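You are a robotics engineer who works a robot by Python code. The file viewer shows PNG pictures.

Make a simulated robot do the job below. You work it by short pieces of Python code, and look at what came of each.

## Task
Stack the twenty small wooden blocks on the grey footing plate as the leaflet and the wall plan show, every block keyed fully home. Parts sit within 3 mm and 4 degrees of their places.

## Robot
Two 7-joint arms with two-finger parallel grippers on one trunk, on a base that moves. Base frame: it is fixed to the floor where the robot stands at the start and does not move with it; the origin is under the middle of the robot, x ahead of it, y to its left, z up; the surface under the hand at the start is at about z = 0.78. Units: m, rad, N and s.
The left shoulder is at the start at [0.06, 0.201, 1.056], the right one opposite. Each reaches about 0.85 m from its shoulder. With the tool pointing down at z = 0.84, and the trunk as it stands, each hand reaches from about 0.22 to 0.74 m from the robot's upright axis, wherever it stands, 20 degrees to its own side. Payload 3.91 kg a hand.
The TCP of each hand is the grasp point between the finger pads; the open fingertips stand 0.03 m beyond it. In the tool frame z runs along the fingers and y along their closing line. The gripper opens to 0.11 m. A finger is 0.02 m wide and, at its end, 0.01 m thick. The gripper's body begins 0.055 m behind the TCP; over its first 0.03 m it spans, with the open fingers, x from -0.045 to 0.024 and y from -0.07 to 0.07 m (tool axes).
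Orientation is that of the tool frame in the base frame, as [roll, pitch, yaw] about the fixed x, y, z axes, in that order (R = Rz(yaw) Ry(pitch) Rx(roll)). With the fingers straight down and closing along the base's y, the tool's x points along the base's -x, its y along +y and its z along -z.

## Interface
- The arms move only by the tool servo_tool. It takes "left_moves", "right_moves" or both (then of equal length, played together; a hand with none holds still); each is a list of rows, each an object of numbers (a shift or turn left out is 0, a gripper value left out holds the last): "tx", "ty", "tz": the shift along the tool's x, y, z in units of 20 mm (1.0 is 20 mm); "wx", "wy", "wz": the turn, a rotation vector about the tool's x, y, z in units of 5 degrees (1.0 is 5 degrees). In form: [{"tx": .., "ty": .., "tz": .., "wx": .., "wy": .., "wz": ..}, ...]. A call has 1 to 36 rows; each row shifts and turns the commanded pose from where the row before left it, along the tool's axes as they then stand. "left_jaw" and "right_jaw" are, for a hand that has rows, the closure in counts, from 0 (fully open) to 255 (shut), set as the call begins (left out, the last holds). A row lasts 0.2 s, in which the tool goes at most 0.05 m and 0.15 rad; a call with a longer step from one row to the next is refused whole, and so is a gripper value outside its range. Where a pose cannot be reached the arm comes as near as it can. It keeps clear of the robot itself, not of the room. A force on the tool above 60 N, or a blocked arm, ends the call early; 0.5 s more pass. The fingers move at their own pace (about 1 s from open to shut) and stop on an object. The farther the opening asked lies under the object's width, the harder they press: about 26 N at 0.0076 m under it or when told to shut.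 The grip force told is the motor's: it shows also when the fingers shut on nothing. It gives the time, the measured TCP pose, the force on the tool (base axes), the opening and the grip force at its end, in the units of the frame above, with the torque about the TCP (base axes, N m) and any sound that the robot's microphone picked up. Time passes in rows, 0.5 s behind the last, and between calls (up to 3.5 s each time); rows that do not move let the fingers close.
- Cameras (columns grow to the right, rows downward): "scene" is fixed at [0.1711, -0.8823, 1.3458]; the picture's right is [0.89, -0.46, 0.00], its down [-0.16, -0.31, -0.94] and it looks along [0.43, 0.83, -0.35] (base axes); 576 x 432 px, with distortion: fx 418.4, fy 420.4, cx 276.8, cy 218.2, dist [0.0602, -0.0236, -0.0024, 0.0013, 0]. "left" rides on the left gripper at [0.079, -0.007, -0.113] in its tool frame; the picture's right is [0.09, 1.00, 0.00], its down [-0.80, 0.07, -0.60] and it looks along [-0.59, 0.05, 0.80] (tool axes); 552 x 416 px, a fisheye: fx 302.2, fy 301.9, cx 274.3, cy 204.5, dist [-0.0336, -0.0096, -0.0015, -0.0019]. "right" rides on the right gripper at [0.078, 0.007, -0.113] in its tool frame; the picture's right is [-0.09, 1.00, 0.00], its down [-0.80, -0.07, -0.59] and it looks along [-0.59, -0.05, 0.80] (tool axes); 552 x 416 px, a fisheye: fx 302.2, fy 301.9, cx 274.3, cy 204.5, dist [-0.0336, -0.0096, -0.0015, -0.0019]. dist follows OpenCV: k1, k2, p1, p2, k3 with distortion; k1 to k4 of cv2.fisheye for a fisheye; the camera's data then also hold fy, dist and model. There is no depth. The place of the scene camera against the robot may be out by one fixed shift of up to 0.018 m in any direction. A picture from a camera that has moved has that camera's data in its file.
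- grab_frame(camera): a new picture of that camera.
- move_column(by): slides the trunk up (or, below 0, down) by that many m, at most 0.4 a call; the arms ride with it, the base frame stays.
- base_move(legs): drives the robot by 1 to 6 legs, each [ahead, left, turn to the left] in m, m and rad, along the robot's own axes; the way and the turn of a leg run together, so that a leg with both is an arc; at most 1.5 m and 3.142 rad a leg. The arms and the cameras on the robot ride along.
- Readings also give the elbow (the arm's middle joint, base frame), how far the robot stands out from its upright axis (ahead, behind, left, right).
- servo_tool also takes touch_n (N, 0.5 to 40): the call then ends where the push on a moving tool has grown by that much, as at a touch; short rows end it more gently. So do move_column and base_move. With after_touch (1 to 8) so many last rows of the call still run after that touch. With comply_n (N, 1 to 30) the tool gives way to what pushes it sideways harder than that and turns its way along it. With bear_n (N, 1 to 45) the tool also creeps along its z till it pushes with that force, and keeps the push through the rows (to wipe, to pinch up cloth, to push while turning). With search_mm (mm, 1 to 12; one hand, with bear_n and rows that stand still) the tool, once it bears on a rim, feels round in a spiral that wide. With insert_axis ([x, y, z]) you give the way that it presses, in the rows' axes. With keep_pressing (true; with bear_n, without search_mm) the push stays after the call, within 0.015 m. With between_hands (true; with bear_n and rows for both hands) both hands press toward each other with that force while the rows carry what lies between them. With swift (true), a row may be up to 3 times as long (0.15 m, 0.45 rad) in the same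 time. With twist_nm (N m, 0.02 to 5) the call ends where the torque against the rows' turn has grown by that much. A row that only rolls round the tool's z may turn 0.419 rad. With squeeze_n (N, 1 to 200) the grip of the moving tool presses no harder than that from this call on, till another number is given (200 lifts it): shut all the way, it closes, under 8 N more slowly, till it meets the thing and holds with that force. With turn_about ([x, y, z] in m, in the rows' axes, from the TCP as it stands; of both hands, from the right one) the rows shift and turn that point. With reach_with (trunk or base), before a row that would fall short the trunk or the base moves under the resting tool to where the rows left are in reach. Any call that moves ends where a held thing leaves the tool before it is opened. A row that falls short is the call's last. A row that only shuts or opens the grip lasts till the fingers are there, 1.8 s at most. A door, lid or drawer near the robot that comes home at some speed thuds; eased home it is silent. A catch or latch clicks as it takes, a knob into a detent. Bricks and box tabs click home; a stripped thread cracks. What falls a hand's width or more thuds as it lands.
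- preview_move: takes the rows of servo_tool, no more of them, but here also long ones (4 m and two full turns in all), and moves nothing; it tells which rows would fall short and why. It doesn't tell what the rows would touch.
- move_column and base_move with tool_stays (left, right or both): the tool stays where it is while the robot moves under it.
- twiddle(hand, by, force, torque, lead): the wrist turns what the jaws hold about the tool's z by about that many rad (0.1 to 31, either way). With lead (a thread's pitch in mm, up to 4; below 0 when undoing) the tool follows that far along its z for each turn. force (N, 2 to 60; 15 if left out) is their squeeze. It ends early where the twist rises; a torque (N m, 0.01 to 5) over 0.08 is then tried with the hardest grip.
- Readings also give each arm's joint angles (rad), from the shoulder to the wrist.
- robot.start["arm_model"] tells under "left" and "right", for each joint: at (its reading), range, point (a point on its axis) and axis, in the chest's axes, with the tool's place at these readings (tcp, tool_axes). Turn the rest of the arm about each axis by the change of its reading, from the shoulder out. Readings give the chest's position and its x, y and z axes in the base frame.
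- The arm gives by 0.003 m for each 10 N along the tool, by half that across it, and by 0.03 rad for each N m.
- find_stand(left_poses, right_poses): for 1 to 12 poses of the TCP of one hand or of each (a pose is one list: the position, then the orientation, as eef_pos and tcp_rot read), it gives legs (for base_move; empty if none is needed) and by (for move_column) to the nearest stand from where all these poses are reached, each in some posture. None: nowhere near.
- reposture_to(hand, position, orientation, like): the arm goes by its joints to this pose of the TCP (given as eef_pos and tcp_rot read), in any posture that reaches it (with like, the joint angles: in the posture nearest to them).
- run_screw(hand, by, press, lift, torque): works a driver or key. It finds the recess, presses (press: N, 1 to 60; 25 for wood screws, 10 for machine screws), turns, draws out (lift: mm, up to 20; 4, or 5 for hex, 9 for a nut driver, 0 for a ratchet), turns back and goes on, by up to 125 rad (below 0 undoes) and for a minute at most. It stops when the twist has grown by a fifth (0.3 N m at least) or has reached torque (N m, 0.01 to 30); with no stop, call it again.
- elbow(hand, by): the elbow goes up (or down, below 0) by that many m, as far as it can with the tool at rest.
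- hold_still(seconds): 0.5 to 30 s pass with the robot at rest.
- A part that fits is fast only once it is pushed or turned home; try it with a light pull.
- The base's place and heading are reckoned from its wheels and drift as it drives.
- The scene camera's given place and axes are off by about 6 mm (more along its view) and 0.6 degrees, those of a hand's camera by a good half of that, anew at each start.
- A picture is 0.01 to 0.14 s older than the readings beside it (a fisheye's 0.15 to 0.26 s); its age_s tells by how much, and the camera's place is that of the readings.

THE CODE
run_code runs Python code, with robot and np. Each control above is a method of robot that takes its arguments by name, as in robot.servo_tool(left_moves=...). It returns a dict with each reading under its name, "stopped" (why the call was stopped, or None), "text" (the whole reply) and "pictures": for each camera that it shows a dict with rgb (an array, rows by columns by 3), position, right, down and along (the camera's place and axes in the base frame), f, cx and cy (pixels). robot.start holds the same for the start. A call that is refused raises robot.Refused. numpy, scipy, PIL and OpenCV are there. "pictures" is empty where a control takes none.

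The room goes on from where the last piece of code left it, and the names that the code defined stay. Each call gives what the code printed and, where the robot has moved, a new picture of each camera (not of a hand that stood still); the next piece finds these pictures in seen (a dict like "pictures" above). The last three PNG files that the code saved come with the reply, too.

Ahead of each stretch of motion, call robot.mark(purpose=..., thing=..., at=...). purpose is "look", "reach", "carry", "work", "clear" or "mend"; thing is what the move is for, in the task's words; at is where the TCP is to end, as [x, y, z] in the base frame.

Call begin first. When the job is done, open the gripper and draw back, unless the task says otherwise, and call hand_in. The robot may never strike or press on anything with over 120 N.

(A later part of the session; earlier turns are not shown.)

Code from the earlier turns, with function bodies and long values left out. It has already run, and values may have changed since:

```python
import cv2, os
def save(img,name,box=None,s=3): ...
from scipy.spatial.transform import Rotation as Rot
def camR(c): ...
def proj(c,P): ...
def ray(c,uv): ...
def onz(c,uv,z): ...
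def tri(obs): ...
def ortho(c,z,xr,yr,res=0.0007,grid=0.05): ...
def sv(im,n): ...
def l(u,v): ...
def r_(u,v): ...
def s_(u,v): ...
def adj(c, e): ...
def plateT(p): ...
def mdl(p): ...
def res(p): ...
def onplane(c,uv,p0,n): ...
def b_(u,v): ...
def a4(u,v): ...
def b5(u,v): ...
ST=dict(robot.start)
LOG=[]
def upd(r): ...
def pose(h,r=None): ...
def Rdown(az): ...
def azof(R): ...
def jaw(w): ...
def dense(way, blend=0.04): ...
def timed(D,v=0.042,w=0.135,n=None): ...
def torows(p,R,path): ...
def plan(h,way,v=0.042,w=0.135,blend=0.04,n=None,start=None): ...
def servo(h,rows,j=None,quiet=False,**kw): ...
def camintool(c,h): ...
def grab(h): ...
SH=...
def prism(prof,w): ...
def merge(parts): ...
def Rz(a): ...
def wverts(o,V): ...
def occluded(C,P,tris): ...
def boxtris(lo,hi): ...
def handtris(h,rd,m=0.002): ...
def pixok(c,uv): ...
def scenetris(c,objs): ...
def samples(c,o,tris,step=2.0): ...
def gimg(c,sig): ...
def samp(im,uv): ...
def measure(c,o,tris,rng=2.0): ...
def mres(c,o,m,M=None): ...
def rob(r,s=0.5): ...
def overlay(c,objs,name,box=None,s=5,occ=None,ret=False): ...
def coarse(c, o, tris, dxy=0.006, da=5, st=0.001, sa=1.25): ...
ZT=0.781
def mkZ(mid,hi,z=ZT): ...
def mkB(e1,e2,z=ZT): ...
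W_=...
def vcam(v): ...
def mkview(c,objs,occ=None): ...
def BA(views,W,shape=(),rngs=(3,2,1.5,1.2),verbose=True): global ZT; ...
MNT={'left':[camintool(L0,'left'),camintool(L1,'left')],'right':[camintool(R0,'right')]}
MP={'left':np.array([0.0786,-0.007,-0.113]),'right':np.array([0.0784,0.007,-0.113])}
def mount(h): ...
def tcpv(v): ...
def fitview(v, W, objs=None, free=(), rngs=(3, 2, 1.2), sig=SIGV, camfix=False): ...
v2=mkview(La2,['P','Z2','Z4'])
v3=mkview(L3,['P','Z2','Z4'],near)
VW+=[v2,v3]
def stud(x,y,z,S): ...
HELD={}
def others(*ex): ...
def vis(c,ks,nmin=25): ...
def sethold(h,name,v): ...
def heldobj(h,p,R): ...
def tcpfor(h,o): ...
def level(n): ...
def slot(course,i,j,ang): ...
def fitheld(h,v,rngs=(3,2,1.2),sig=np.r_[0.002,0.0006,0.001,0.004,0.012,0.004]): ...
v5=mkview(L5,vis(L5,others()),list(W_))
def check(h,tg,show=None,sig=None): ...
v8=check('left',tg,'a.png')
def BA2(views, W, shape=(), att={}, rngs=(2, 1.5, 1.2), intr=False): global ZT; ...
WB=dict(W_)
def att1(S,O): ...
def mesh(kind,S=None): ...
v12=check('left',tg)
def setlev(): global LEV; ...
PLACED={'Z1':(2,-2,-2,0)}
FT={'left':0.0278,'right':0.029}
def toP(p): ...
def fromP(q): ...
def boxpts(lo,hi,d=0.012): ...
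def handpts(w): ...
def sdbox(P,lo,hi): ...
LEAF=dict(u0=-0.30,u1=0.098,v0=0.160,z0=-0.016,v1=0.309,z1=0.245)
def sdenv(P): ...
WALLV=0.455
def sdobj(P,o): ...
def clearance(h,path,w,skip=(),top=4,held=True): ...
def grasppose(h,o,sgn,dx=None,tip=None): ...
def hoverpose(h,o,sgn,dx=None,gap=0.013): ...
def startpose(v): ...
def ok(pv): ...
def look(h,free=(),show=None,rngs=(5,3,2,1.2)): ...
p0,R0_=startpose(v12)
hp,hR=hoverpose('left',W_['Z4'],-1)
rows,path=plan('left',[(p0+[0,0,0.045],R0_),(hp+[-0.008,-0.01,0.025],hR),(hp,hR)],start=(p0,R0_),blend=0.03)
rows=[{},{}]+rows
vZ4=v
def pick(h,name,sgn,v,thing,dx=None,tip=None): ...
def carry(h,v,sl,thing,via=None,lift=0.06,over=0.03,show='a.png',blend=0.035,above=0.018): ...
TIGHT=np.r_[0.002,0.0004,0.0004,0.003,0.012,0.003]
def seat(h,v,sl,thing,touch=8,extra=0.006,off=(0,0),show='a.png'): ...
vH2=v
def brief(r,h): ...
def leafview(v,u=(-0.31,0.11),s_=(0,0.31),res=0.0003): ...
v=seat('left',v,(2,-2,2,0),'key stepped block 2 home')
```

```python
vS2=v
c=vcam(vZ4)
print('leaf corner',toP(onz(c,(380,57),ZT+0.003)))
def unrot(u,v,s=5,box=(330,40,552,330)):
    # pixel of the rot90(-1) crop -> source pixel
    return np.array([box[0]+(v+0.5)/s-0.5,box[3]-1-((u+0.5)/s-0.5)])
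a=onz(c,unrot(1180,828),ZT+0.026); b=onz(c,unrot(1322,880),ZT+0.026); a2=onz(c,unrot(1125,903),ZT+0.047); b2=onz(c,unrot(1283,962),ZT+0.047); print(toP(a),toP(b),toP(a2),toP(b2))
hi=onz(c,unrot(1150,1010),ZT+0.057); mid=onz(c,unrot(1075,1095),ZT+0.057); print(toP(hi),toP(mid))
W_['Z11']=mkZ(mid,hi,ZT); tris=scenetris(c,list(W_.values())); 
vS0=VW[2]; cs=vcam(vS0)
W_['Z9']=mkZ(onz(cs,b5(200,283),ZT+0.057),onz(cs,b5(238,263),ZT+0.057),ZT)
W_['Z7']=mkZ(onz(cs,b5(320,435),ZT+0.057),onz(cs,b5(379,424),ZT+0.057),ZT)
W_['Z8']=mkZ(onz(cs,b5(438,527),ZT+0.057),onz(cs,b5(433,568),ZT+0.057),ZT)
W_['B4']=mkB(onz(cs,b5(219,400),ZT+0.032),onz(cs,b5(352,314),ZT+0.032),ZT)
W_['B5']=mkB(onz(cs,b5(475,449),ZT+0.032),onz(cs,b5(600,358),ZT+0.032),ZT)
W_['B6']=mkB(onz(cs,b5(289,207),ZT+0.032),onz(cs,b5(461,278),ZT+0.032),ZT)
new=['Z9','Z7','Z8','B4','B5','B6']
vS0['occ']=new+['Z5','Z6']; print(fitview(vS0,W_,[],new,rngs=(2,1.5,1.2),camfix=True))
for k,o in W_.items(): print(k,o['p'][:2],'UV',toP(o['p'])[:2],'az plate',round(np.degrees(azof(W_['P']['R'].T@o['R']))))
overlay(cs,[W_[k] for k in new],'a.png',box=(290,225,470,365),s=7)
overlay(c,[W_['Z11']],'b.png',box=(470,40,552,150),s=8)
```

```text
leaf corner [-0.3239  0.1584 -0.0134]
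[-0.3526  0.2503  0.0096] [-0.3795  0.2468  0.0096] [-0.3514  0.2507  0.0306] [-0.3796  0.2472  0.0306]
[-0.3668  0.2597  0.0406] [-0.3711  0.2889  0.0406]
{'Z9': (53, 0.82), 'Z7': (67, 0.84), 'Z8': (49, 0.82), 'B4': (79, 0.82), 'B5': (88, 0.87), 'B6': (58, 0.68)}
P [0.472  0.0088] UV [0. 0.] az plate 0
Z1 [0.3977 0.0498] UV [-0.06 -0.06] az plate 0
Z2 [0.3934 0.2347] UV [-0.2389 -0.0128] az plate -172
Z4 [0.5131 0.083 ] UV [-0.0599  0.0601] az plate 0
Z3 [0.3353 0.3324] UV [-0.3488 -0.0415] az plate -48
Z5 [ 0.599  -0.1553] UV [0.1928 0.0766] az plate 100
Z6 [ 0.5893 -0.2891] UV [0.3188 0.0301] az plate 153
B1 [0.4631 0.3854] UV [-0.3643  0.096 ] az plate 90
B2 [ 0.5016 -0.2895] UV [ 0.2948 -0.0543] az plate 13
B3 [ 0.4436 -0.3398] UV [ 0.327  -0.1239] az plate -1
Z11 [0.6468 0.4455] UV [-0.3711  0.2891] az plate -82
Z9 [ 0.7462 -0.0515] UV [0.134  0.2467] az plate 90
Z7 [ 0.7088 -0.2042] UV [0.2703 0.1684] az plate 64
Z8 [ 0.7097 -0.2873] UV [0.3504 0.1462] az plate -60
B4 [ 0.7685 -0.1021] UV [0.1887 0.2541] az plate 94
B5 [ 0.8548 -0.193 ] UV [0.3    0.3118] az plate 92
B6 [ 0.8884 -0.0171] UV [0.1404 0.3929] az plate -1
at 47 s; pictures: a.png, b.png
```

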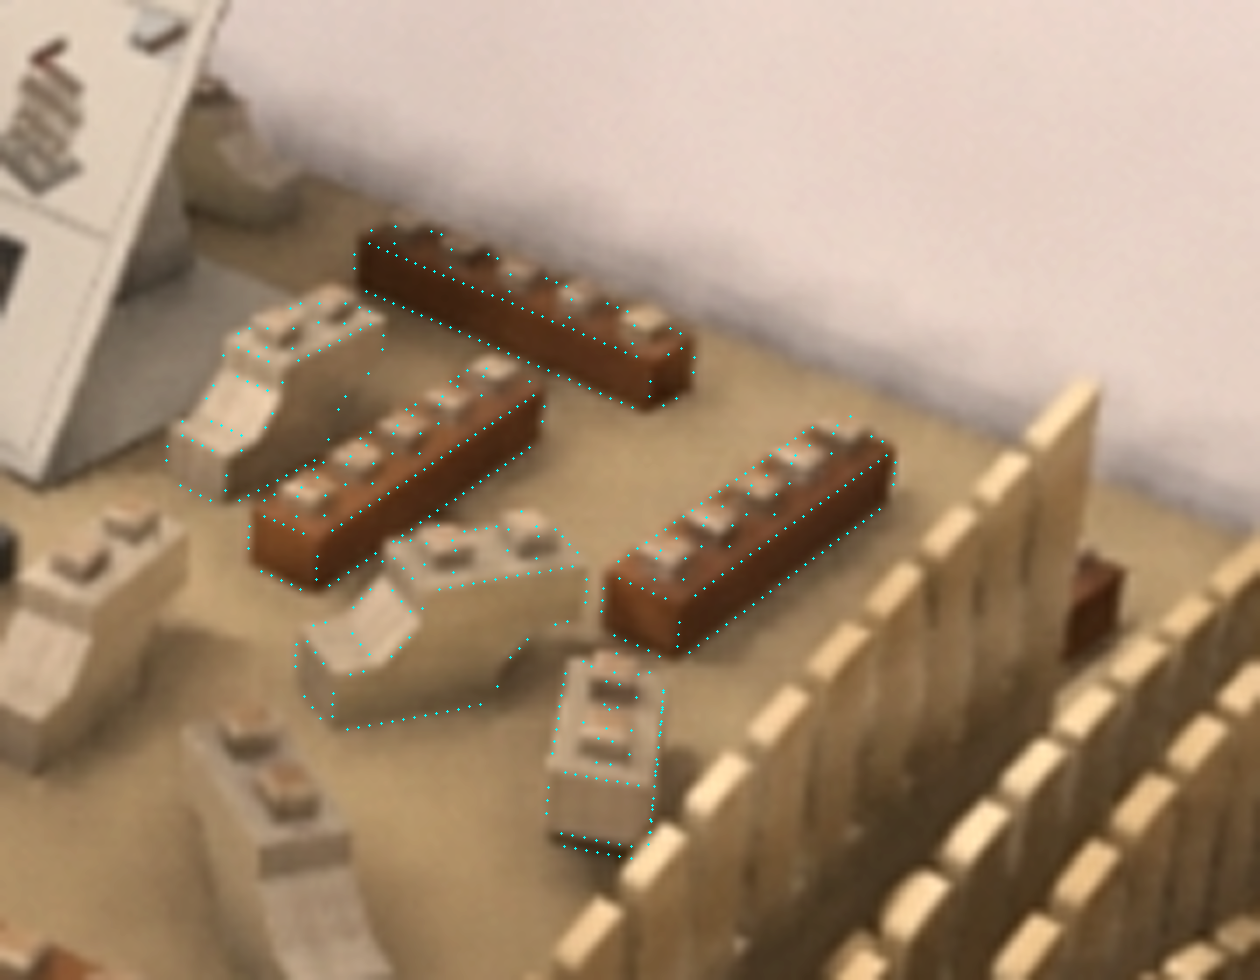

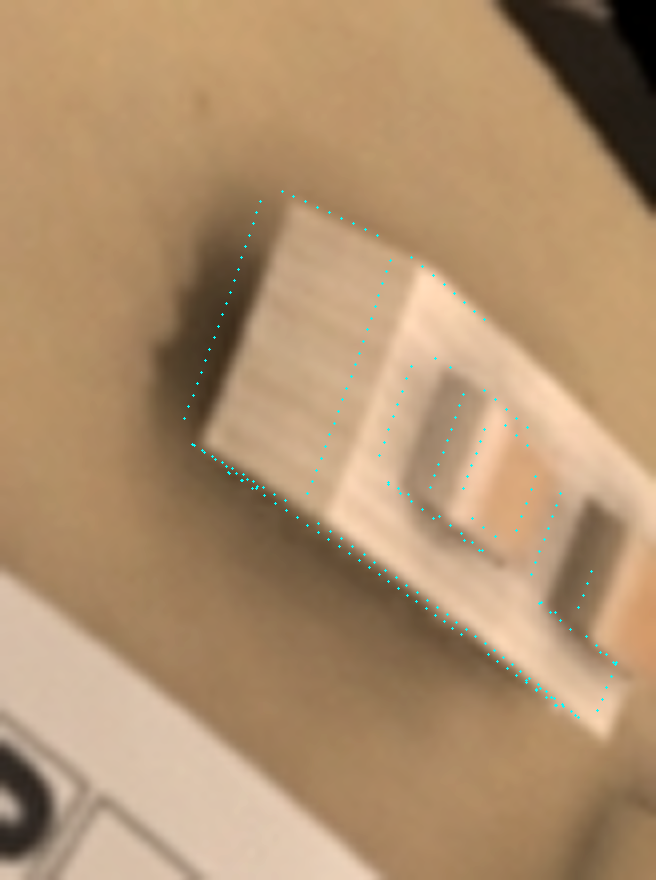

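```python
LEAF['u0']=-0.325
vZ4['occ']=['Z11']; W_['Z11'],sc=coarse(vcam(vZ4),W_['Z11'],scenetris(vcam(vZ4),[W_['Z11']])); print(fitview(vZ4,W_,[],['Z11'],rngs=(2,1.2),camfix=True),toP(W_['Z11']['p']))
c1=vcam(VW[3]); c3=vcam(v3); c2=vcam(v2); c5=vcam(v5)
t3=lambda u,v:(np.array([u,v])+0.5)/3-0.5
print('yoke lower front-left corner',tri([(c1,t3(125,230)),(c2,(17,92)),(c3,(97,200))]))
print('column foot corner',tri([(c1,t3(352,240)),(c2,(113,78))]))
for z in(0.15,0.2,0.25,0.3): print('base',z,onz(c1,t3(385,90),z),onz(c1,t3(515,527),z),onz(c1,t3(250,215),z),onz(c1,t3(352,240),z))
# under-shelf from the scene picture
for U in(-0.39,):
    f=lambda uv:toP(onplane(cs,uv,fromP([U,0,0]),W_['P']['R'][:,0]))
    print('leg',f(a4(500,900)),'bar',f(a4(548,1160)),'shelf corner',f(a4(668,1062)))
save(vS2['c'],'a.png',(0,200,140,416),5)
save(v3['c'],'b.png',(0,60,230,330),4)
print(robot.find_stand(right_poses=[list(np.r_[fromP([0.14,0.393,0.015])])+list(Rot.from_matrix(Rdown(azof(W_['P']['R']))).as_euler('xyz'))]))
```

```text
{'Z11': (158, 0.75)} [-0.3722  0.2929 -0.0164]
yoke lower front-left corner (array([0.1414, 0.2311, 0.825 ]), [array([2.6, 0.2]), array([-1.2, -0.4]), array([-1.5,  0.6])])
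column foot corner (array([-0.3351, -0.0147, -0.1664]), [array([0., 0.]), array([-0., -0.])])
base 0.15 [-0.1155  0.2239  0.15  ] [ 0.0155 -0.2862  0.15  ] [-0.2973  0.1007  0.15  ] [-0.1594  0.0607  0.15  ]
base 0.2 [-0.0902  0.2263  0.2   ] [ 0.0332 -0.2542  0.2   ] [-0.2615  0.1103  0.2   ] [-0.1316  0.0726  0.2   ]
base 0.25 [-0.065   0.2288  0.25  ] [ 0.0508 -0.2223  0.25  ] [-0.2258  0.1199  0.25  ] [-0.1039  0.0845  0.25  ]
base 0.3 [-0.0398  0.2313  0.3   ] [ 0.0685 -0.1904  0.3   ] [-0.1901  0.1295  0.3   ] [-0.0761  0.0964  0.3   ]
leg [-0.39   -0.1233 -0.3266] bar [-0.39   -0.114  -0.5982] shelf corner [-0.39    0.0023 -0.5692]
{'stopped': None, 'text': 'legs: [[0.15, 0.0, 0.0], [0.0, 0.0, 1.047]]\nby: -0.2', 'legs': [[0.15, 0.0, 0.0], [0.0, 0.0, 1.047]], 'by': -0.2, 'pictures': {}}
at 47 s; pictures: scene, a.png, b.png
```

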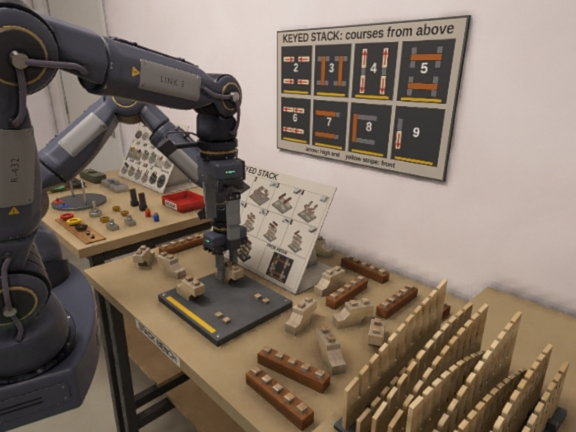

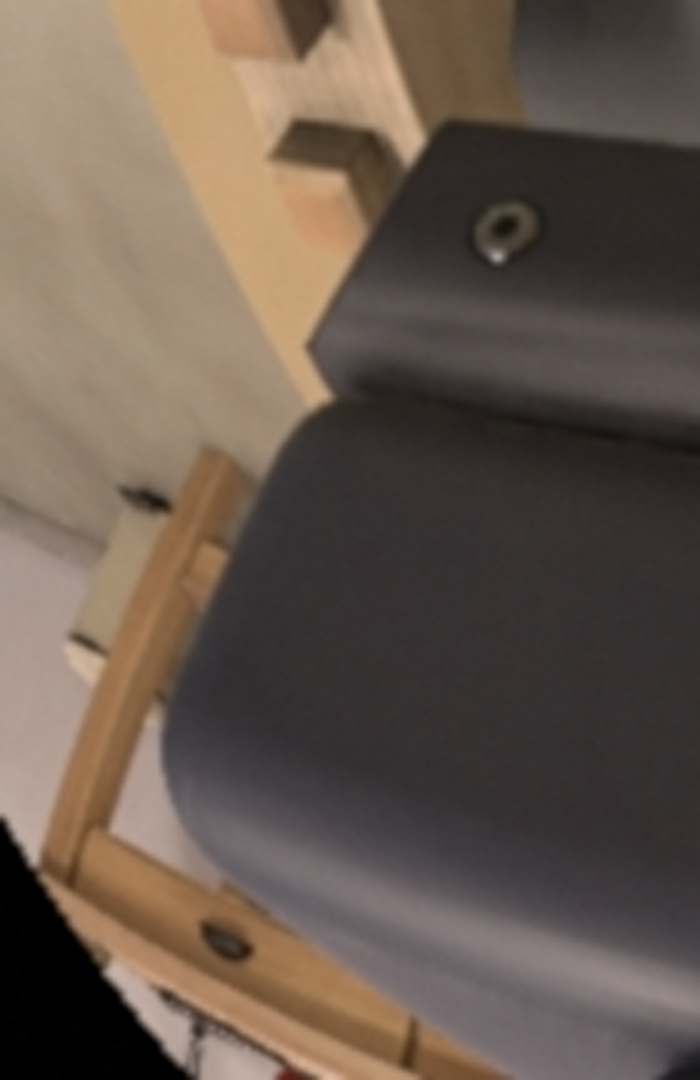

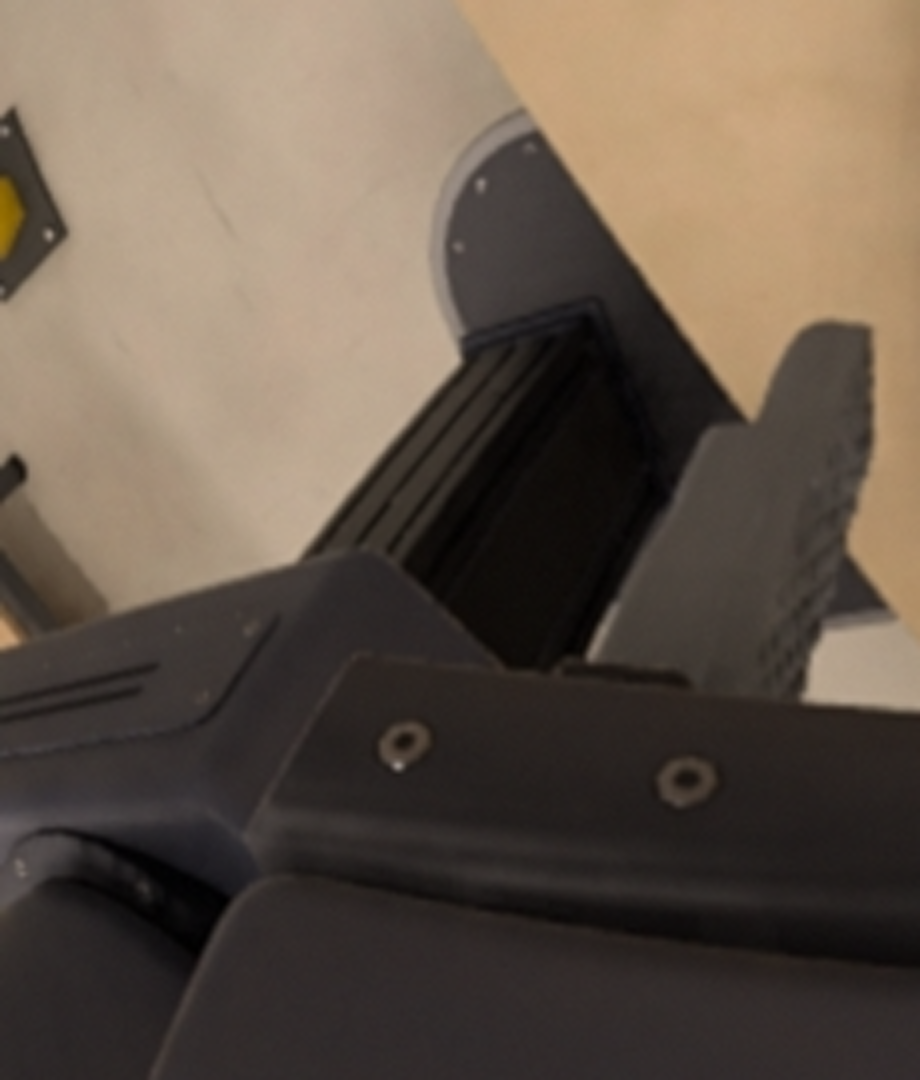

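```python
AM=robot.start['arm_model']
def fk(h,q):
    m=AM[h]; R=np.eye(3); t=np.zeros(3); pts=[];axs=[]
    for i in range(7):
        a=np.array(m['axis'][i]); a=a/np.linalg.norm(a); p=np.array(m['point'][i]); pts.append(R@p+t); axs.append(R@a)
        Q=Rot.from_rotvec(a*(q[i]-m['at'][i])).as_matrix(); t=t+R@(p-Q@p); R=R@Q
    return R@np.array(m['tcp'])+t,R@np.array(m['tool_axes']).T,np.array(pts),np.array(axs)
def chest(rd=None):
    rd=rd or ST; return np.array(rd['chest position']),np.array(rd['chest axes']).T
def armpts(h,q,ch=None):
    cp,cR=ch or chest(); return fk(h,q)[2]@cR.T+cp
def ik(h,p,R,q0,ch=None,n=40,up=0.0):
    cp,cR=ch or chest(); p=cR.T@(p-cp); R=cR.T@R; q=np.array(q0,float); lim=np.array(AM[h]['range'])
    for it in range(n):
        t,T,pts,axs=fk(h,q); e=np.r_[p-t,0.3*Rot.from_matrix(R@T.T).as_rotvec()]
        J=np.r_[np.cross(axs,t-pts).T,0.3*axs.T]; Jp=J.T@np.linalg.inv(J@J.T+1e-4*np.eye(6)); dq=Jp@e
        if up:
            g=np.r_[np.cross(axs[:3],pts[3]-pts[:3])[:,2],0,0,0,0]; dq+=up*(np.eye(7)-Jp@J)@g
        elif np.abs(e).max()<2e-4: break
        q=np.clip(q+dq*min(1,0.3/(np.abs(dq).max()+1e-9)),lim[:,0]+0.02,lim[:,1]-0.02)
    t,T,pts,axs=fk(h,q); return q,np.linalg.norm(p-t)+0.3*Rot.from_matrix(R@T.T).magnitude()
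def armclear(h,q,ch=None):
    P=armpts(h,q,ch); res={}
    for nm,a,b,r in(('upper',P[1],P[3],0.065),('fore',P[3],P[5],0.052)):
        X=a+(b-a)*np.linspace(0,1,25)[:,None]; d=sdenv(X)
        for k,o in W_.items():
            if k!='P' and k not in [x[0] for x in HELD.values()]: d[k]=sdobj(X,o)
        k=min(d,key=lambda k:d[k].min()); res[nm]=(k,round((d[k].min()-r)*1000))
    return res
print(armpts('left',ST['left_joint angles'])[3],ST['left_elbow'],fk('left',ST['left_joint angles'])[0]+ST['chest position'],ST['left_eef_pos'])
PLACED['Z4']=(2,-2,2,0); W_['Z4']=slot(*PLACED['Z4']); HELD.clear()
PRm=W_['P']['R']; aU=azof(PRm)
Rlook=Rot.from_rotvec(PRm[:,0]*np.radians(30)).as_matrix()@Rdown(aU+np.pi)
print('tool z in plate',PRm.T@Rlook[:,2])
camp=fromP([-0.335,0.28,0.43]); plook=camp-Rlook@MP['left']; print(plook,toP(plook))
p0,R0_=startpose(vS2)
wayL=[(p0+[0,0,0.055],R0_),(fromP([-0.17,0.13,0.27]),Rot.from_rotvec(PRm[:,0]*np.radians(12)).as_matrix()@R0_),(plook,Rlook)]
rowsL,pathL=plan('left',wayL,start=(p0,R0_),blend=[0.03,0.08]); clearance('left',pathL,0.052)
hp,hR=hoverpose('right',W_['Z6'],-1); print(np.degrees(azof(hR)))
print(len(rowsL),robot.preview_move(left_moves=rowsL)['text'])
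q,e=ik('left',plook,Rlook,ST['left_joint angles']); print(q,e,armclear('left',q))
rowsR,pathR=plan('right',[(hp+[-0.01,0.005,0.05],hR),(hp,hR)]); print(len(rowsR),robot.preview_move(right_moves=rowsR)['text'])
for k in('Z5','Z6'):
    for sg in(1,-1): print(k,sg,np.degrees(azof(hoverpose('right',W_[k],sg)[1])))
print(ST['right_joint angles'])
```

```text
[0.3259 0.2267 1.2624] [0.3257, 0.2271, 1.2618] [0.5081 0.0899 0.8437] [0.5102, 0.0895, 0.8423]
tool z in plate [ 0.     0.5   -0.866]
[0.73   0.3501 1.1343] [-0.2564  0.3426  0.3356]
  clear: finger-Z4 11mm@0, finger-plate 25mm@0, finger-leaflet 41mm@12, finger-table 41mm@0
-100.74835544929451
15 every row is in reach
[ 0.0699  0.9284  0.1264  0.3874 -0.5535  1.2888 -1.3968] 0.00017060478815512489 {'upper': ('sideL', 248), 'fore': ('wall', 163)}
14 every row is in reach
Z5 1 25.974917820338515
Z5 -1 -154.02508217966147
Z6 1 79.25164455070549
Z6 -1 -100.74835544929451
[-0.157, 0.204, 0.157, 1.723, -0.374, 1.346, 0.421]
at 47 s; pictures: scene
```

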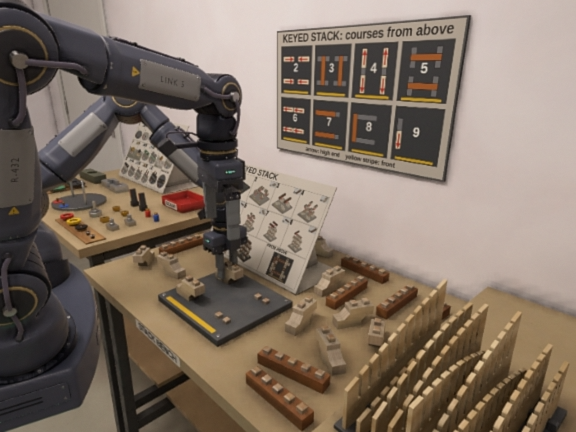

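```python
def both(rowsL,rowsR,jl=None,jr=None,**kw):
    n=max(len(rowsL),len(rowsR)); a=dict(left_moves=rowsL+[{}]*(n-len(rowsL)),right_moves=rowsR+[{}]*(n-len(rowsR)))
    if not ok(robot.preview_move(**a)): return None
    if jl is not None: a['left_jaw']=jl
    if jr is not None: a['right_jaw']=jr
    r=upd(robot.servo_tool(**a,**kw)); LOG.append(('both',r)); brief(r,'left'); brief(r,'right'); return r
hp=hp+[0,0,0.005]
rowsR,pathR=plan('right',[(hp+[-0.01,0.005,0.05],hR),(hp,hR)],n=17); clearance('right',pathR[6:],0.052)
robot.mark(purpose='reach',thing='stepped block 3 (right hand), while the left looks for the blocks hidden behind the leaflet',at=hp.tolist())
r=both([{},{}]+rowsL,rowsR,jaw(0.052),jaw(0.052))
LK=grab('left'); save(LK,'b.png',(0,0,552,260),3)
v=look('right',['Z6'],'a.png')
```

```text
clear: finger-Z6 25mm@10, finger-B2 52mm@10, finger-Z8 53mm@10, cam-rack 55mm@10
left t 51.6 pos [0.7283, 0.3521, 1.1372] F [-0.1, 0.4, 0.4] M [-0.02, 0.03, -0.02] w 0.0523 
right t 51.6 pos [0.5859, -0.2969, 0.8874] F [-0.3, -0.3, 0.0] M [0.03, 0.01, 0.02] w 0.0524 
{'B2': (359, 0.37), 'B3': (214, 0.49), 'Z8': (233, 0.42), 'Z6': (249, 0.39)} [ 0.1  0.2 -0.9 -0.3  1.2  0.3]
  Z6 shift mm [-1.1  0.7  0. ] deg -0.7
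at 52 s; pictures: scene, right, left, b.png, a.png
```

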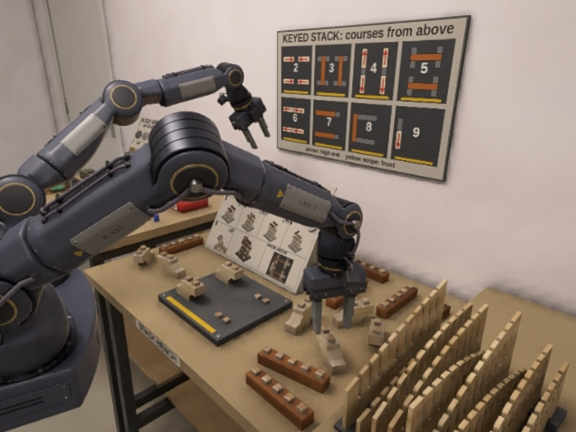

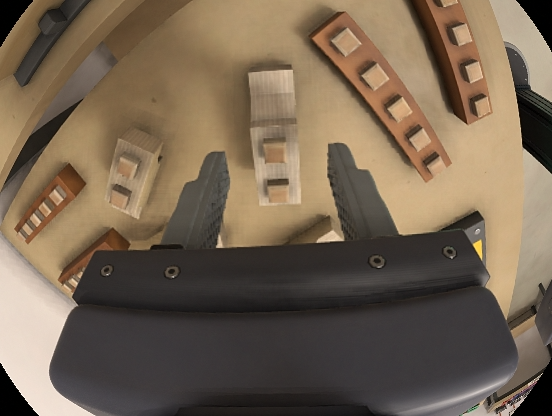

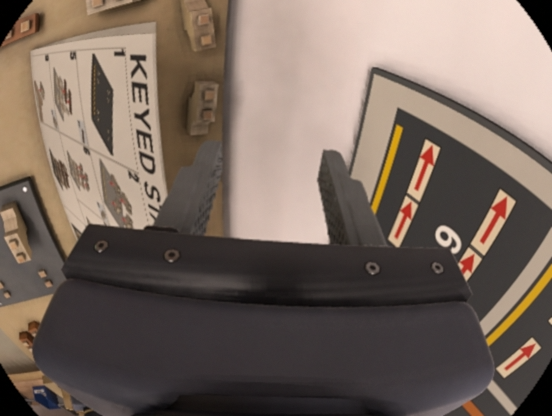

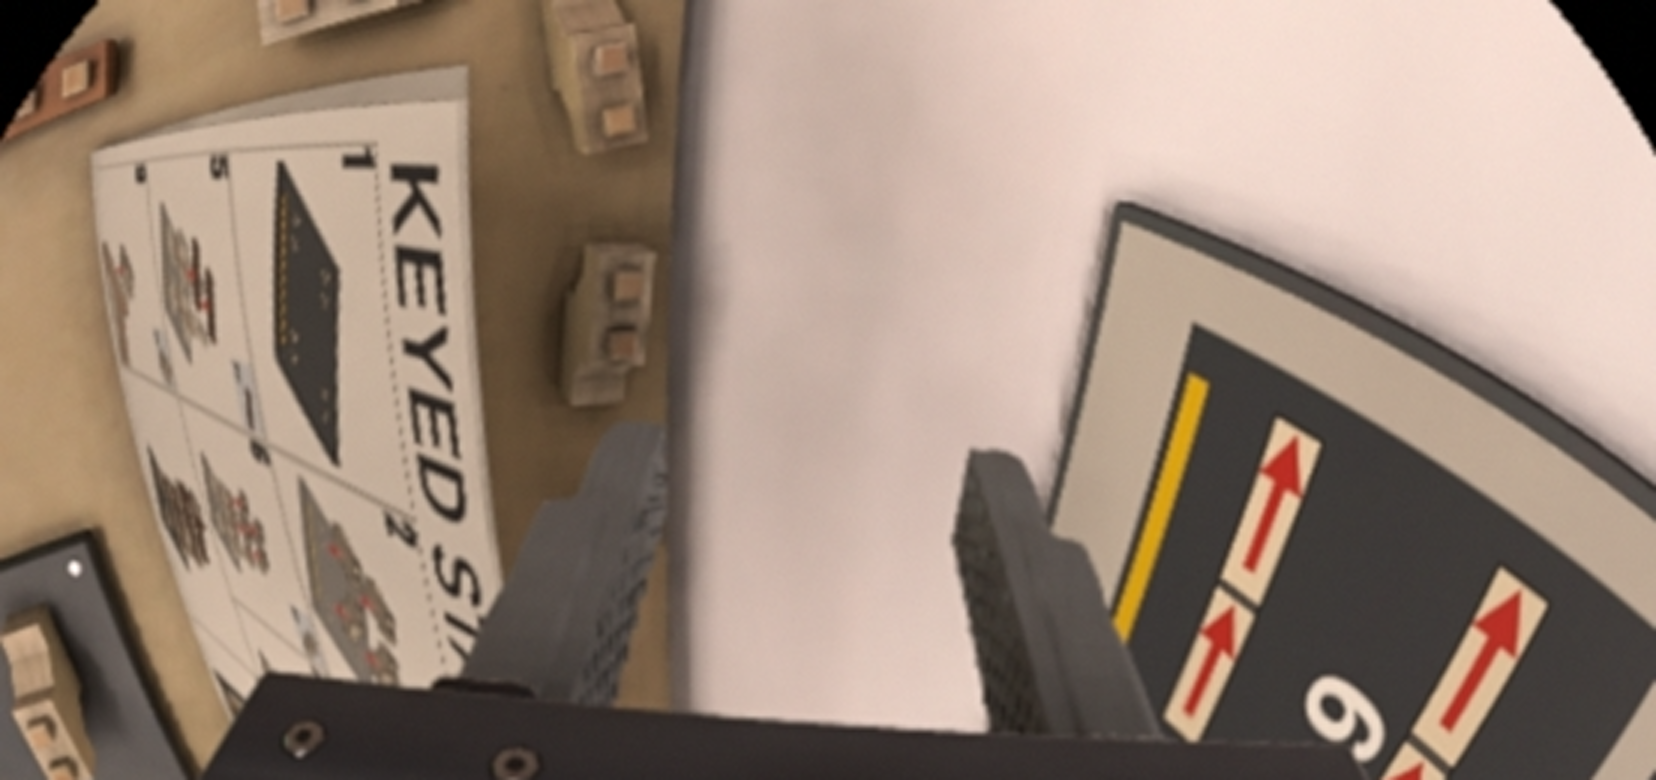

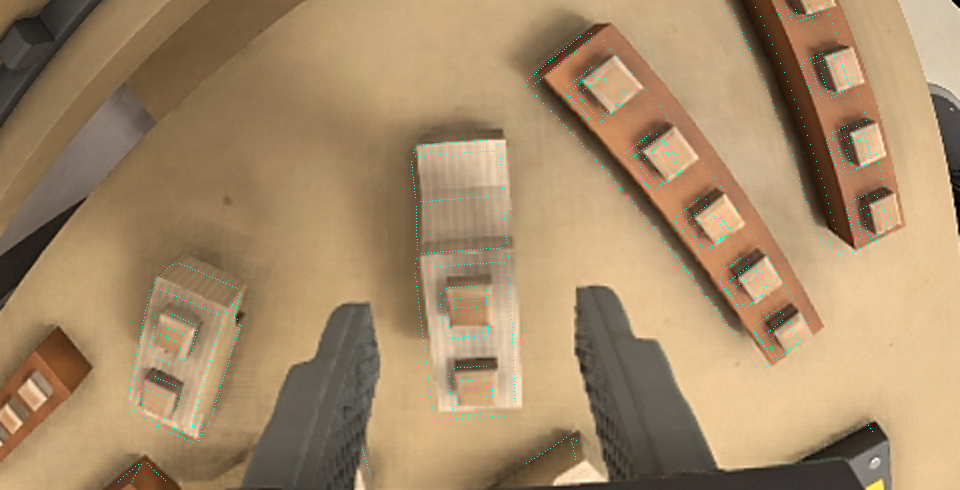

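```python
vR1=v
def coarsecam(v,W,objs=None,d=0.008,st=0.001,dz=(0,),da=(0,)):
    # search a shift of the camera (base axes) on the edge strength
    c=vcam(v); tris=scenetris(c,[W[k] for k in v['occ']]); Ps=[];Ns=[];Ws=[]
    for k in (objs or v['objs']):
        o=W[k]; ei,tt,u,n=samples(c,o,tris,3.0); V,E,T,w=mesh(o['k']); A=V[E[ei,0]];B=V[E[ei,1]]; Ps.append(wverts(o,A+(B-A)*tt[:,None])); Ns.append(n); Ws.append(w[ei])
    P=np.concatenate(Ps);n=np.concatenate(Ns);w=np.concatenate(Ws); G=gimg(c,1.1); xs=np.arange(-d,d+1e-9,st); D=np.array([(x,y,z) for x in xs for y in xs for z in dz]); best=(-1,)
    for a in da:
        q=proj(c,((P-c['position'])@Rz(a)+c['position'])[None]-D[:,None])
        g=np.linalg.norm(samp(G[0],q)*n[None,:,0:1]+samp(G[1],q)*n[None,:,1:2],axis=-1); sc=(np.sqrt(g)*w).mean(1); k=sc.argmax()
        if sc[k]>best[0]: best=(sc[k],Rz(a)@D[k],a)
    R=camR(c); v['e']=v['e']+np.r_[R.T@best[1],R.T@[0,0,best[2]]]; return best
print(coarsecam(vR1,W_,['B2','B3','Z6'],dz=(-0.003,0,0.003)))
c=vcam(vR1)
W_['B7']=mkB(onz(c,(57,194),ZT+0.032),onz(c,(22,233),ZT+0.032),ZT); 
for k in('Z8','B7','Z6','B2','B3'):
    W_[k],sc=coarse(c,W_[k],scenetris(c,list(W_.values())),dxy=0.008 if k in('Z8','B7') else 0.003); print(k,sc,toP(W_[k]['p']))
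vLK=mkview(LK,['P','Z4','B1'],list(W_)); print(coarsecam(vLK,W_,d=0.005)); print(fitview(vLK,W_,rngs=(2,1.2)),vLK['e'])
c=vcam(vLK)
W_['Z12']=mkZ(onz(c,t3(610,57),ZT+0.057),onz(c,t3(617,120),ZT+0.057),ZT); W_['Z13']=mkZ(onz(c,t3(622,345),ZT+0.057),onz(c,t3(627,287),ZT+0.057),ZT)
for k in('Z12','Z13'): W_[k],sc=coarse(c,W_[k],scenetris(c,list(W_.values())),dxy=0.004)
print(fitview(vLK,W_,[],['Z12','Z13'],rngs=(2,1.2),camfix=True))
for k in('Z12','Z13'): print(k,toP(W_[k]['p']),np.degrees(azof(PRm.T@W_[k]['R'])))
overlay(vcam(vR1),list(W_.values()),'a.png',box=(0,0,552,250))
overlay(vcam(vLK),list(W_.values()),'b.png',box=(0,0,260,260))
print('table back edge',toP(onz(c,t3(680,100),ZT)),toP(onz(c,t3(668,330),ZT)),toP(onz(c,t3(668,690),ZT)))
print('plan corner',(lambda a:(toP(a[0]),a[1]))(tri([(c,t3(1118,205)),(cs,(75/6+265-0.5,860/6+5-0.5))])))
print('leaf top left',toP(onplane(c,t3(467,100),fromP([LEAF['u0'],0,0]),PRm[:,0])),'foot',toP(onz(c,t3(467,67),ZT+0.004)),'bottom left',toP(onz(c,t3(92,152),ZT+0.003)))
```

```text
(np.float64(3.7949441518740388), array([ 0.005,  0.004, -0.003]), 0)
Z8 3.6210445178668698 [ 0.3504  0.1462 -0.0164]
B7 3.99838268593778 [ 0.3903  0.2887 -0.0164]
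Z6 3.9555809896401146 [ 0.3193  0.0309 -0.0164]
B2 4.913612721505703 [ 0.2948 -0.0543 -0.0164]
B3 4.459450645756673 [ 0.3261 -0.1236 -0.0164]
(np.float64(5.03029291259578), array([-0.005, -0.001,  0.   ]), 0)
{'P': (35, 0.71), 'Z4': (28, 0.75)} [-0.0007  0.0001 -0.0008 -0.0004 -0.0047 -0.0003]
{'Z12': (134, 0.76), 'Z13': (125, 0.72)}
Z12 [-0.3236  0.4009 -0.0164] 9.42647091365532
Z13 [-0.1824  0.409  -0.0164] 174.74771533502
table back edge [-0.2979  0.4557 -0.0164] [-0.166   0.4535 -0.0164] [ 0.1015  0.4512 -0.0164]
plan corner (array([-0.3023,  0.465 ,  0.2736]), [array([0.7, 0.5]), array([-0.1,  0.2])])
leaf top left [-0.325   0.3043  0.259 ] foot [-0.3235  0.344  -0.0124] bottom left [-0.3243  0.1525 -0.0134]
at 52 s; pictures: a.png, b.png
```

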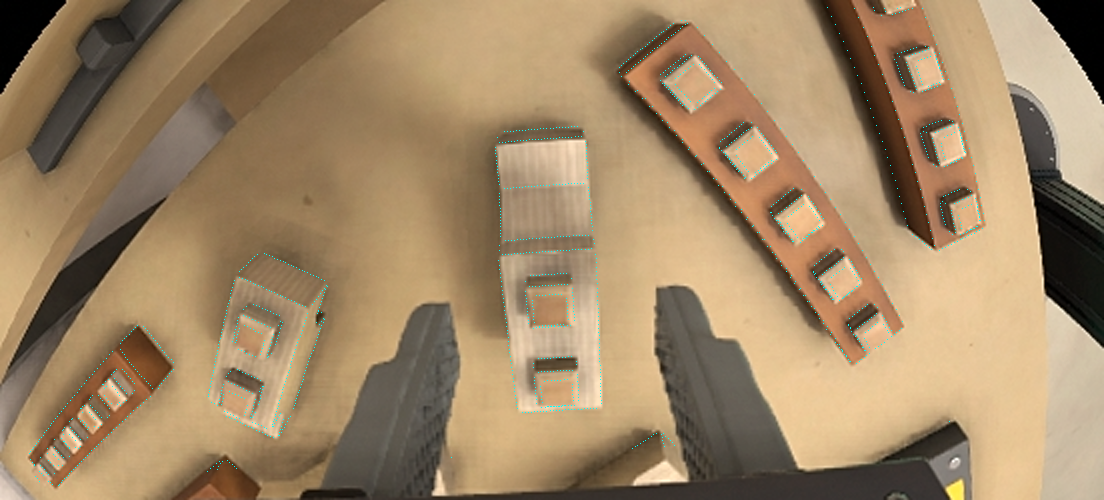

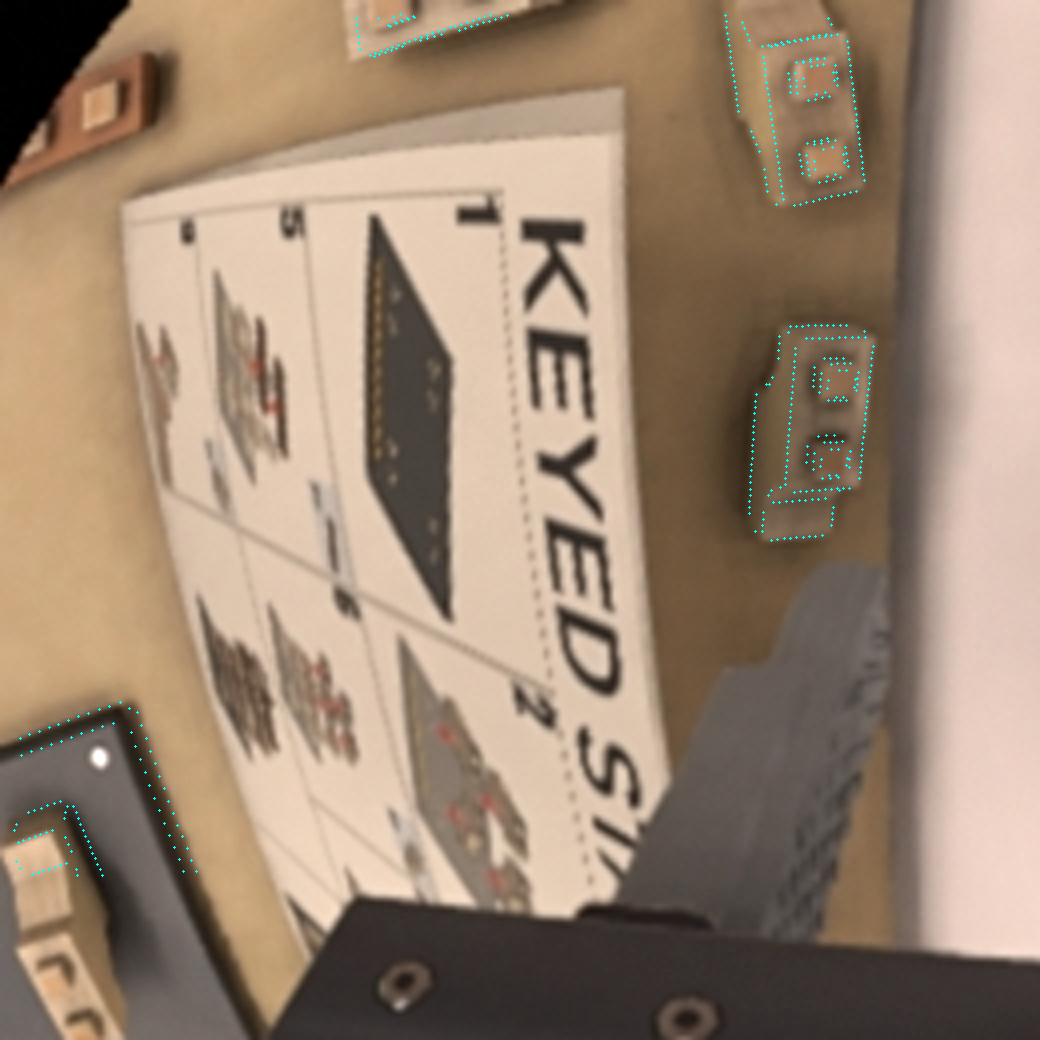

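```python
vLK['e']=np.zeros(6); vLK['objs']=['P','Z4','Z11','B1']
def pixok(c,uv):
    h,w=c['rgb'].shape[:2]; ok=(uv[:,0]>3)&(uv[:,0]<w-4)&(uv[:,1]>3)&(uv[:,1]<h-4)
    if c['model']=='fisheye':
        ok&=np.hypot(uv[:,0]-c['cx'],uv[:,1]-c['cy'])<292
        lim=(np.interp(uv[:,0],[0,30,58,62,88,280,460,470,500,520],[330,330,275,262,219,238,243,290,330,330]) if c['name']=='left' else np.interp(uv[:,0],[30,50,76,92,280,470,490,520,551],[330,300,280,243,240,224,270,330,330]))
        ok&=uv[:,1]<lim
    return ok
print(coarsecam(vLK,W_,d=0.004),fitview(vLK,W_,rngs=(2,1.5,1.2)),vLK['e'])
c=vcam(vLK)
for k in('Z12','Z13'): W_[k],sc=coarse(c,W_[k],scenetris(c,list(W_.values())),dxy=0.008)
for k in W_:
    if k not in('Z1','Z4','P'): WB[k]=W_[k]
WB['Z4p']=W_['Z4']; WB['P']=W_['P']
def att4(S,O): P=O['P']; return dict(k='Z',p=P['p']+P['R']@np.array([-0.06,0.06,S['gap']]),R=P['R'])
allB=[k for k in WB if k not in('Z1','Z1o','Z4')]
vLK['objs']=['P','Z4p','Z11','B1','Z12','Z13']; vLK['occ']=allB
vR1['objs']=['P','Z6','B2','B3','Z8','B7','Z5','B5']; vR1['occ']=allB
vZ4['objs']=['P','Z2','B1','Z4','Z11','Z1p']; vZ4['occ']=['P','Z2','B1','Z4','Z11','Z1p']
vS0['objs']=['P','Z1o','Z2','Z3','Z4','Z5','Z6','B2','B3']+new; vS0['occ']=vS0['objs']+['B1']
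VW[1]['objs']=['P','Z5','Z6','B2','B3','Z1o','Z2','Z7','Z8','B4','Z9']; VW[1]['occ']=vS0['occ']
VA=VW+[v5,v8,vZ4,vLK,vR1]
BA2(VA,WB,('pt','gap','bl','bh'),{'Z1p':att1,'Z4p':att4},(2.5,2,1.5,1.2))
for k in W_:
    if k not in PLACED: W_[k]=WB[k]
setlev()
for k in PLACED: W_[k]=slot(*PLACED[k])
PRm=W_['P']['R']; c=vcam(vLK); cs=vcam(vS0)
for k,o in W_.items(): print(k,o['p'][:2],'UV',toP(o['p'])[:2],'az plate',round(np.degrees(azof(PRm.T@o['R']))))
print('table back edge',toP(onz(c,t3(680,100),ZT)),toP(onz(c,t3(668,330),ZT)),toP(onz(c,t3(668,690),ZT)))
print('plan corner',(lambda a:(toP(a[0]),a[1]))(tri([(c,t3(1118,205)),(cs,(75/6+265-0.5,860/6+5-0.5))])))
print('leaf top left',toP(onplane(c,t3(467,100),fromP([LEAF['u0'],0,0]),PRm[:,0])),'foot',toP(onz(c,t3(467,67),ZT+0.004)),'bottom left',toP(onz(c,t3(92,152),ZT+0.003)))
br=onz(cs,b_(745,1008),ZT); print('leaf BR',toP(br),'TR',toP(onplane(cs,b_(1028,262),br,PRm[:,0])))
overlay(vcam(vR1),list(W_.values()),'a.png',box=(0,0,552,280))
overlay(vcam(vLK),list(W_.values()),'b.png',box=(0,0,260,340))
```

```text
(np.float64(4.75046656673201), array([0.002, 0.001, 0.   ]), 0) {'P': (53, 0.75), 'Z4': (100, 0.84), 'Z11': (48, 0.75)} [ 0.0004 -0.0006  0.0002  0.0019  0.003  -0.0002]
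2.5 cost 1773 13018
2 cost 1395 12930
1.5 cost 1007 12725
1.2 cost 791 12515
ZT 0.7812545765570436 0.0012162598873238736
pt 16.33(0.11), gap 1.64(0.25), bl 74.63(0.09), bh 23.03(0.16)
left [ 0.0036  0.0015 -0.0006 -0.0065 -0.004  -0.0016] [0.0005 0.0008 0.001  0.0009 0.001  0.0012]
right [-0.0007  0.001   0.0025 -0.0033 -0.0002 -0.0048] [0.0008 0.001  0.0011 0.0017 0.0017 0.0017]
scene [-0.0071 -0.0096  0.0033  0.0049 -0.0008  0.0002] [0.0017 0.0018 0.0012 0.0013 0.0015 0.001 ]
[[-0.2  0.4  0.5 -1.8 -1.2 -0.1]
 [ 0.5 -0.2 -1.   1.   0.6 -0. ]
 [-0.  -0.   0.   0.  -0.   0. ]
 [ 0.7  0.4  1.2 -0.1  0.1  0.7]
 [-0.2 -0.5 -0.4  0.  -0.5  0.6]
 [ 1.1  1.6 -1.3 -0.9  1.2 -2.1]
 [ 1.4  0.1  0.   1.3 -0.6  1. ]
 [-0.4  0.2 -0.6 -0.2 -1.   0.8]
 [-1.6 -0.9  0.1  0.  -1.5 -0.3]
 [-0.7 -1.2  0.1  0.6 -0.  -0.3]
 [ 0.4  0.1  0.4 -0.6  2.4 -0.6]
 [-0.6  0.3  1.3 -1.9 -0.7 -1.2]]
P [0.4713 0.0081] UV [0. 0.] az plate 0
Z1 [0.3971 0.0494] UV [-0.06 -0.06] az plate 0
Z2 [0.3934 0.2343] UV [-0.2389 -0.0128] az plate -172
Z4 [0.5125 0.0823] UV [-0.06  0.06] az plate 0
Z3 [0.3357 0.3322] UV [-0.3488 -0.0415] az plate -48
Z5 [ 0.5984 -0.1571] UV [0.1938 0.0769] az plate 100
Z6 [ 0.5888 -0.2909] UV [0.3198 0.0309] az plate 153
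B1 [0.4638 0.3847] UV [-0.3642  0.0961] az plate 90
B2 [ 0.5002 -0.2912] UV [ 0.2957 -0.0543] az plate 13
B3 [ 0.442  -0.3414] UV [ 0.3281 -0.1241] az plate -1
Z11 [0.6515 0.4464] UV [-0.372   0.2935] az plate -81
Z9 [ 0.7464 -0.0535] UV [0.1348 0.2476] az plate 89
Z7 [ 0.709  -0.2056] UV [0.2708 0.1699] az plate 63
Z8 [ 0.7097 -0.2894] UV [0.3515 0.1476] az plate -62
B4 [ 0.7683 -0.1048] UV [0.1901 0.2546] az plate 94
B5 [ 0.8544 -0.1962] UV [0.3016 0.3123] az plate 92
B6 [ 0.8884 -0.0204] UV [0.1419 0.3933] az plate -1
B7 [ 0.861  -0.2874] UV [0.3912 0.2937] az plate 88
Z12 [0.7723 0.4316] UV [-0.3246  0.4057] az plate 10
Z13 [0.8196 0.2981] UV [-0.1832  0.4145] az plate 175
table back edge [-0.299   0.4609 -0.0163] [-0.1668  0.4595 -0.0163] [ 0.1014  0.4585 -0.0163]
plan corner (array([-0.3038,  0.4684,  0.2735]), [array([0., 0.]), array([-0.,  0.])])
leaf top left [-0.325   0.3087  0.2502] foot [-0.3242  0.3488 -0.0123] bottom left [-0.324   0.1575 -0.0133]
leaf BR [ 0.0914  0.1664 -0.0163] TR [0.0914 0.3135 0.2458]
at 52 s; pictures: a.png, b.png
```

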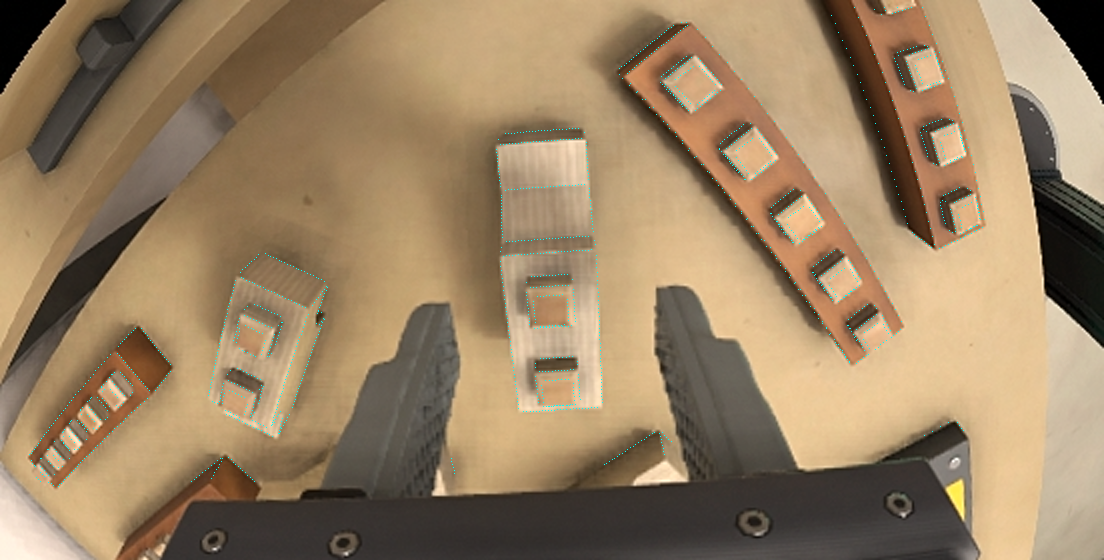

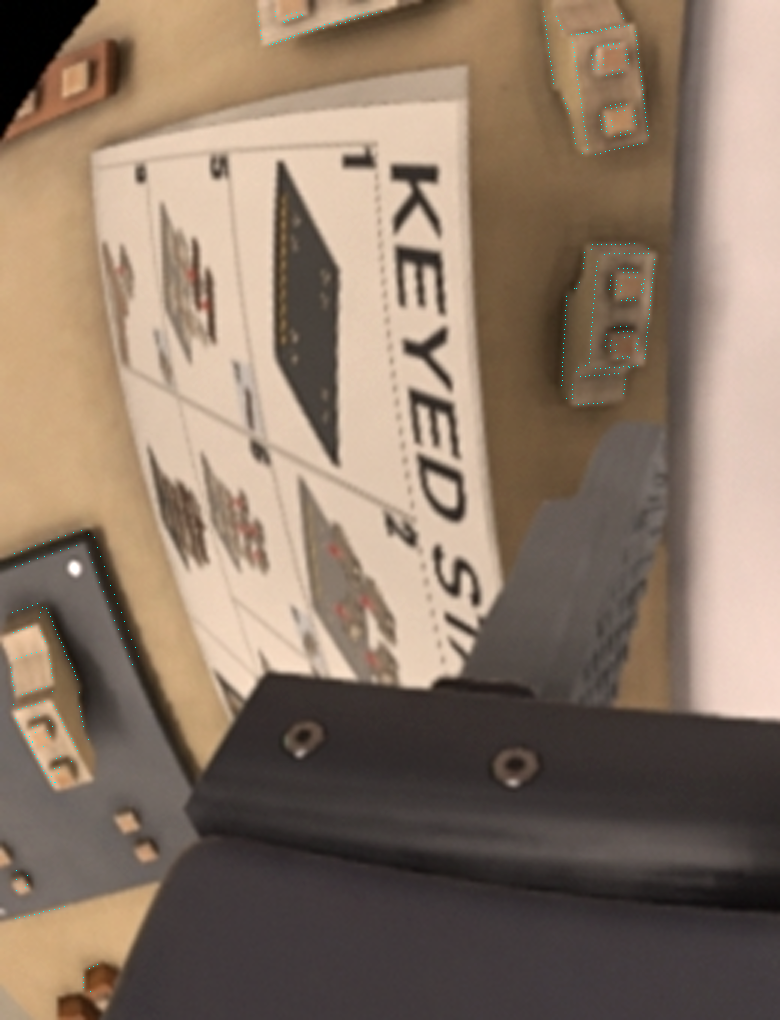

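```python
LEAF.update(u0=-0.325,u1=0.097,v0=0.158,z0=-0.014,v1=0.310,z1=0.25); WALLV=0.472
FT['left']=0.0285; FT['right']=0.03
vR1['objs']=['P','B2','B3','Z8','B7']; vR1['occ']=list(W_); vR1['e']=vR1['e']
v=pick('right','Z6',-1,vR1,'stepped block 3 (course 2, back right)')
if v: v=carry('right',v,(2,2,2,180),'stepped block 3 to course 2, back right',lift=0.085,over=0.055,blend=0.03)
```

```text
clear: finger-Z6 12mm@3, finger-table 15mm@7, finger-B2 22mm@7, finger-Z8 34mm@7
right t 54.6 pos [0.5879, -0.2978, 0.8256] F [-1.2, -0.8, -0.1] M [-0.01, 0.03, -0.06] w 0.0524 
right t 55.8 pos [0.5879, -0.2973, 0.826] F [0.2, 1.1, -0.1] M [0.0, 0.03, -0.01] w 0.0293 
{'B2': (557, 0.74), 'B3': (228, 0.66), 'Z8': (205, 0.84), 'B7': (173, 0.91), 'Z6': (283, 0.75)} [-1.2  1.1  0.6 -0.3  1.7  1.3] moved [-0.3  0.5  0. ]
in hand Z6 [-7.5298  0.661  45.1986] [-0.1058  0.0195  0.3395]
  clear: held-plate 19mm@10, held-B2 28mm@0, held-Z4 30mm@10, held-Z5 30mm@4
right t 58.6 pos [0.5475, -0.041, 0.8606] F [-0.4, -0.1, -0.4] M [0.0, 0.02, 0.01] w 0.0293 
{'P': (291, 0.85), 'Z9': (162, 0.85), 'B4': (39, 0.85)} [-0.0005  0.0012 -0.0006 -0.0008 -0.003   0.001 ]
held shift mm [ 0.0916  0.0188 -0.1289] deg [ 0.0222 -0.0182 -0.0287] fit 290 0.69
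ERR mm [-0.52  1.1  18.58] deg [-0.36 -0.19  0.08] in hand [-7.4  0.7 45.1]
at 59 s; pictures: scene, right, a.png
```

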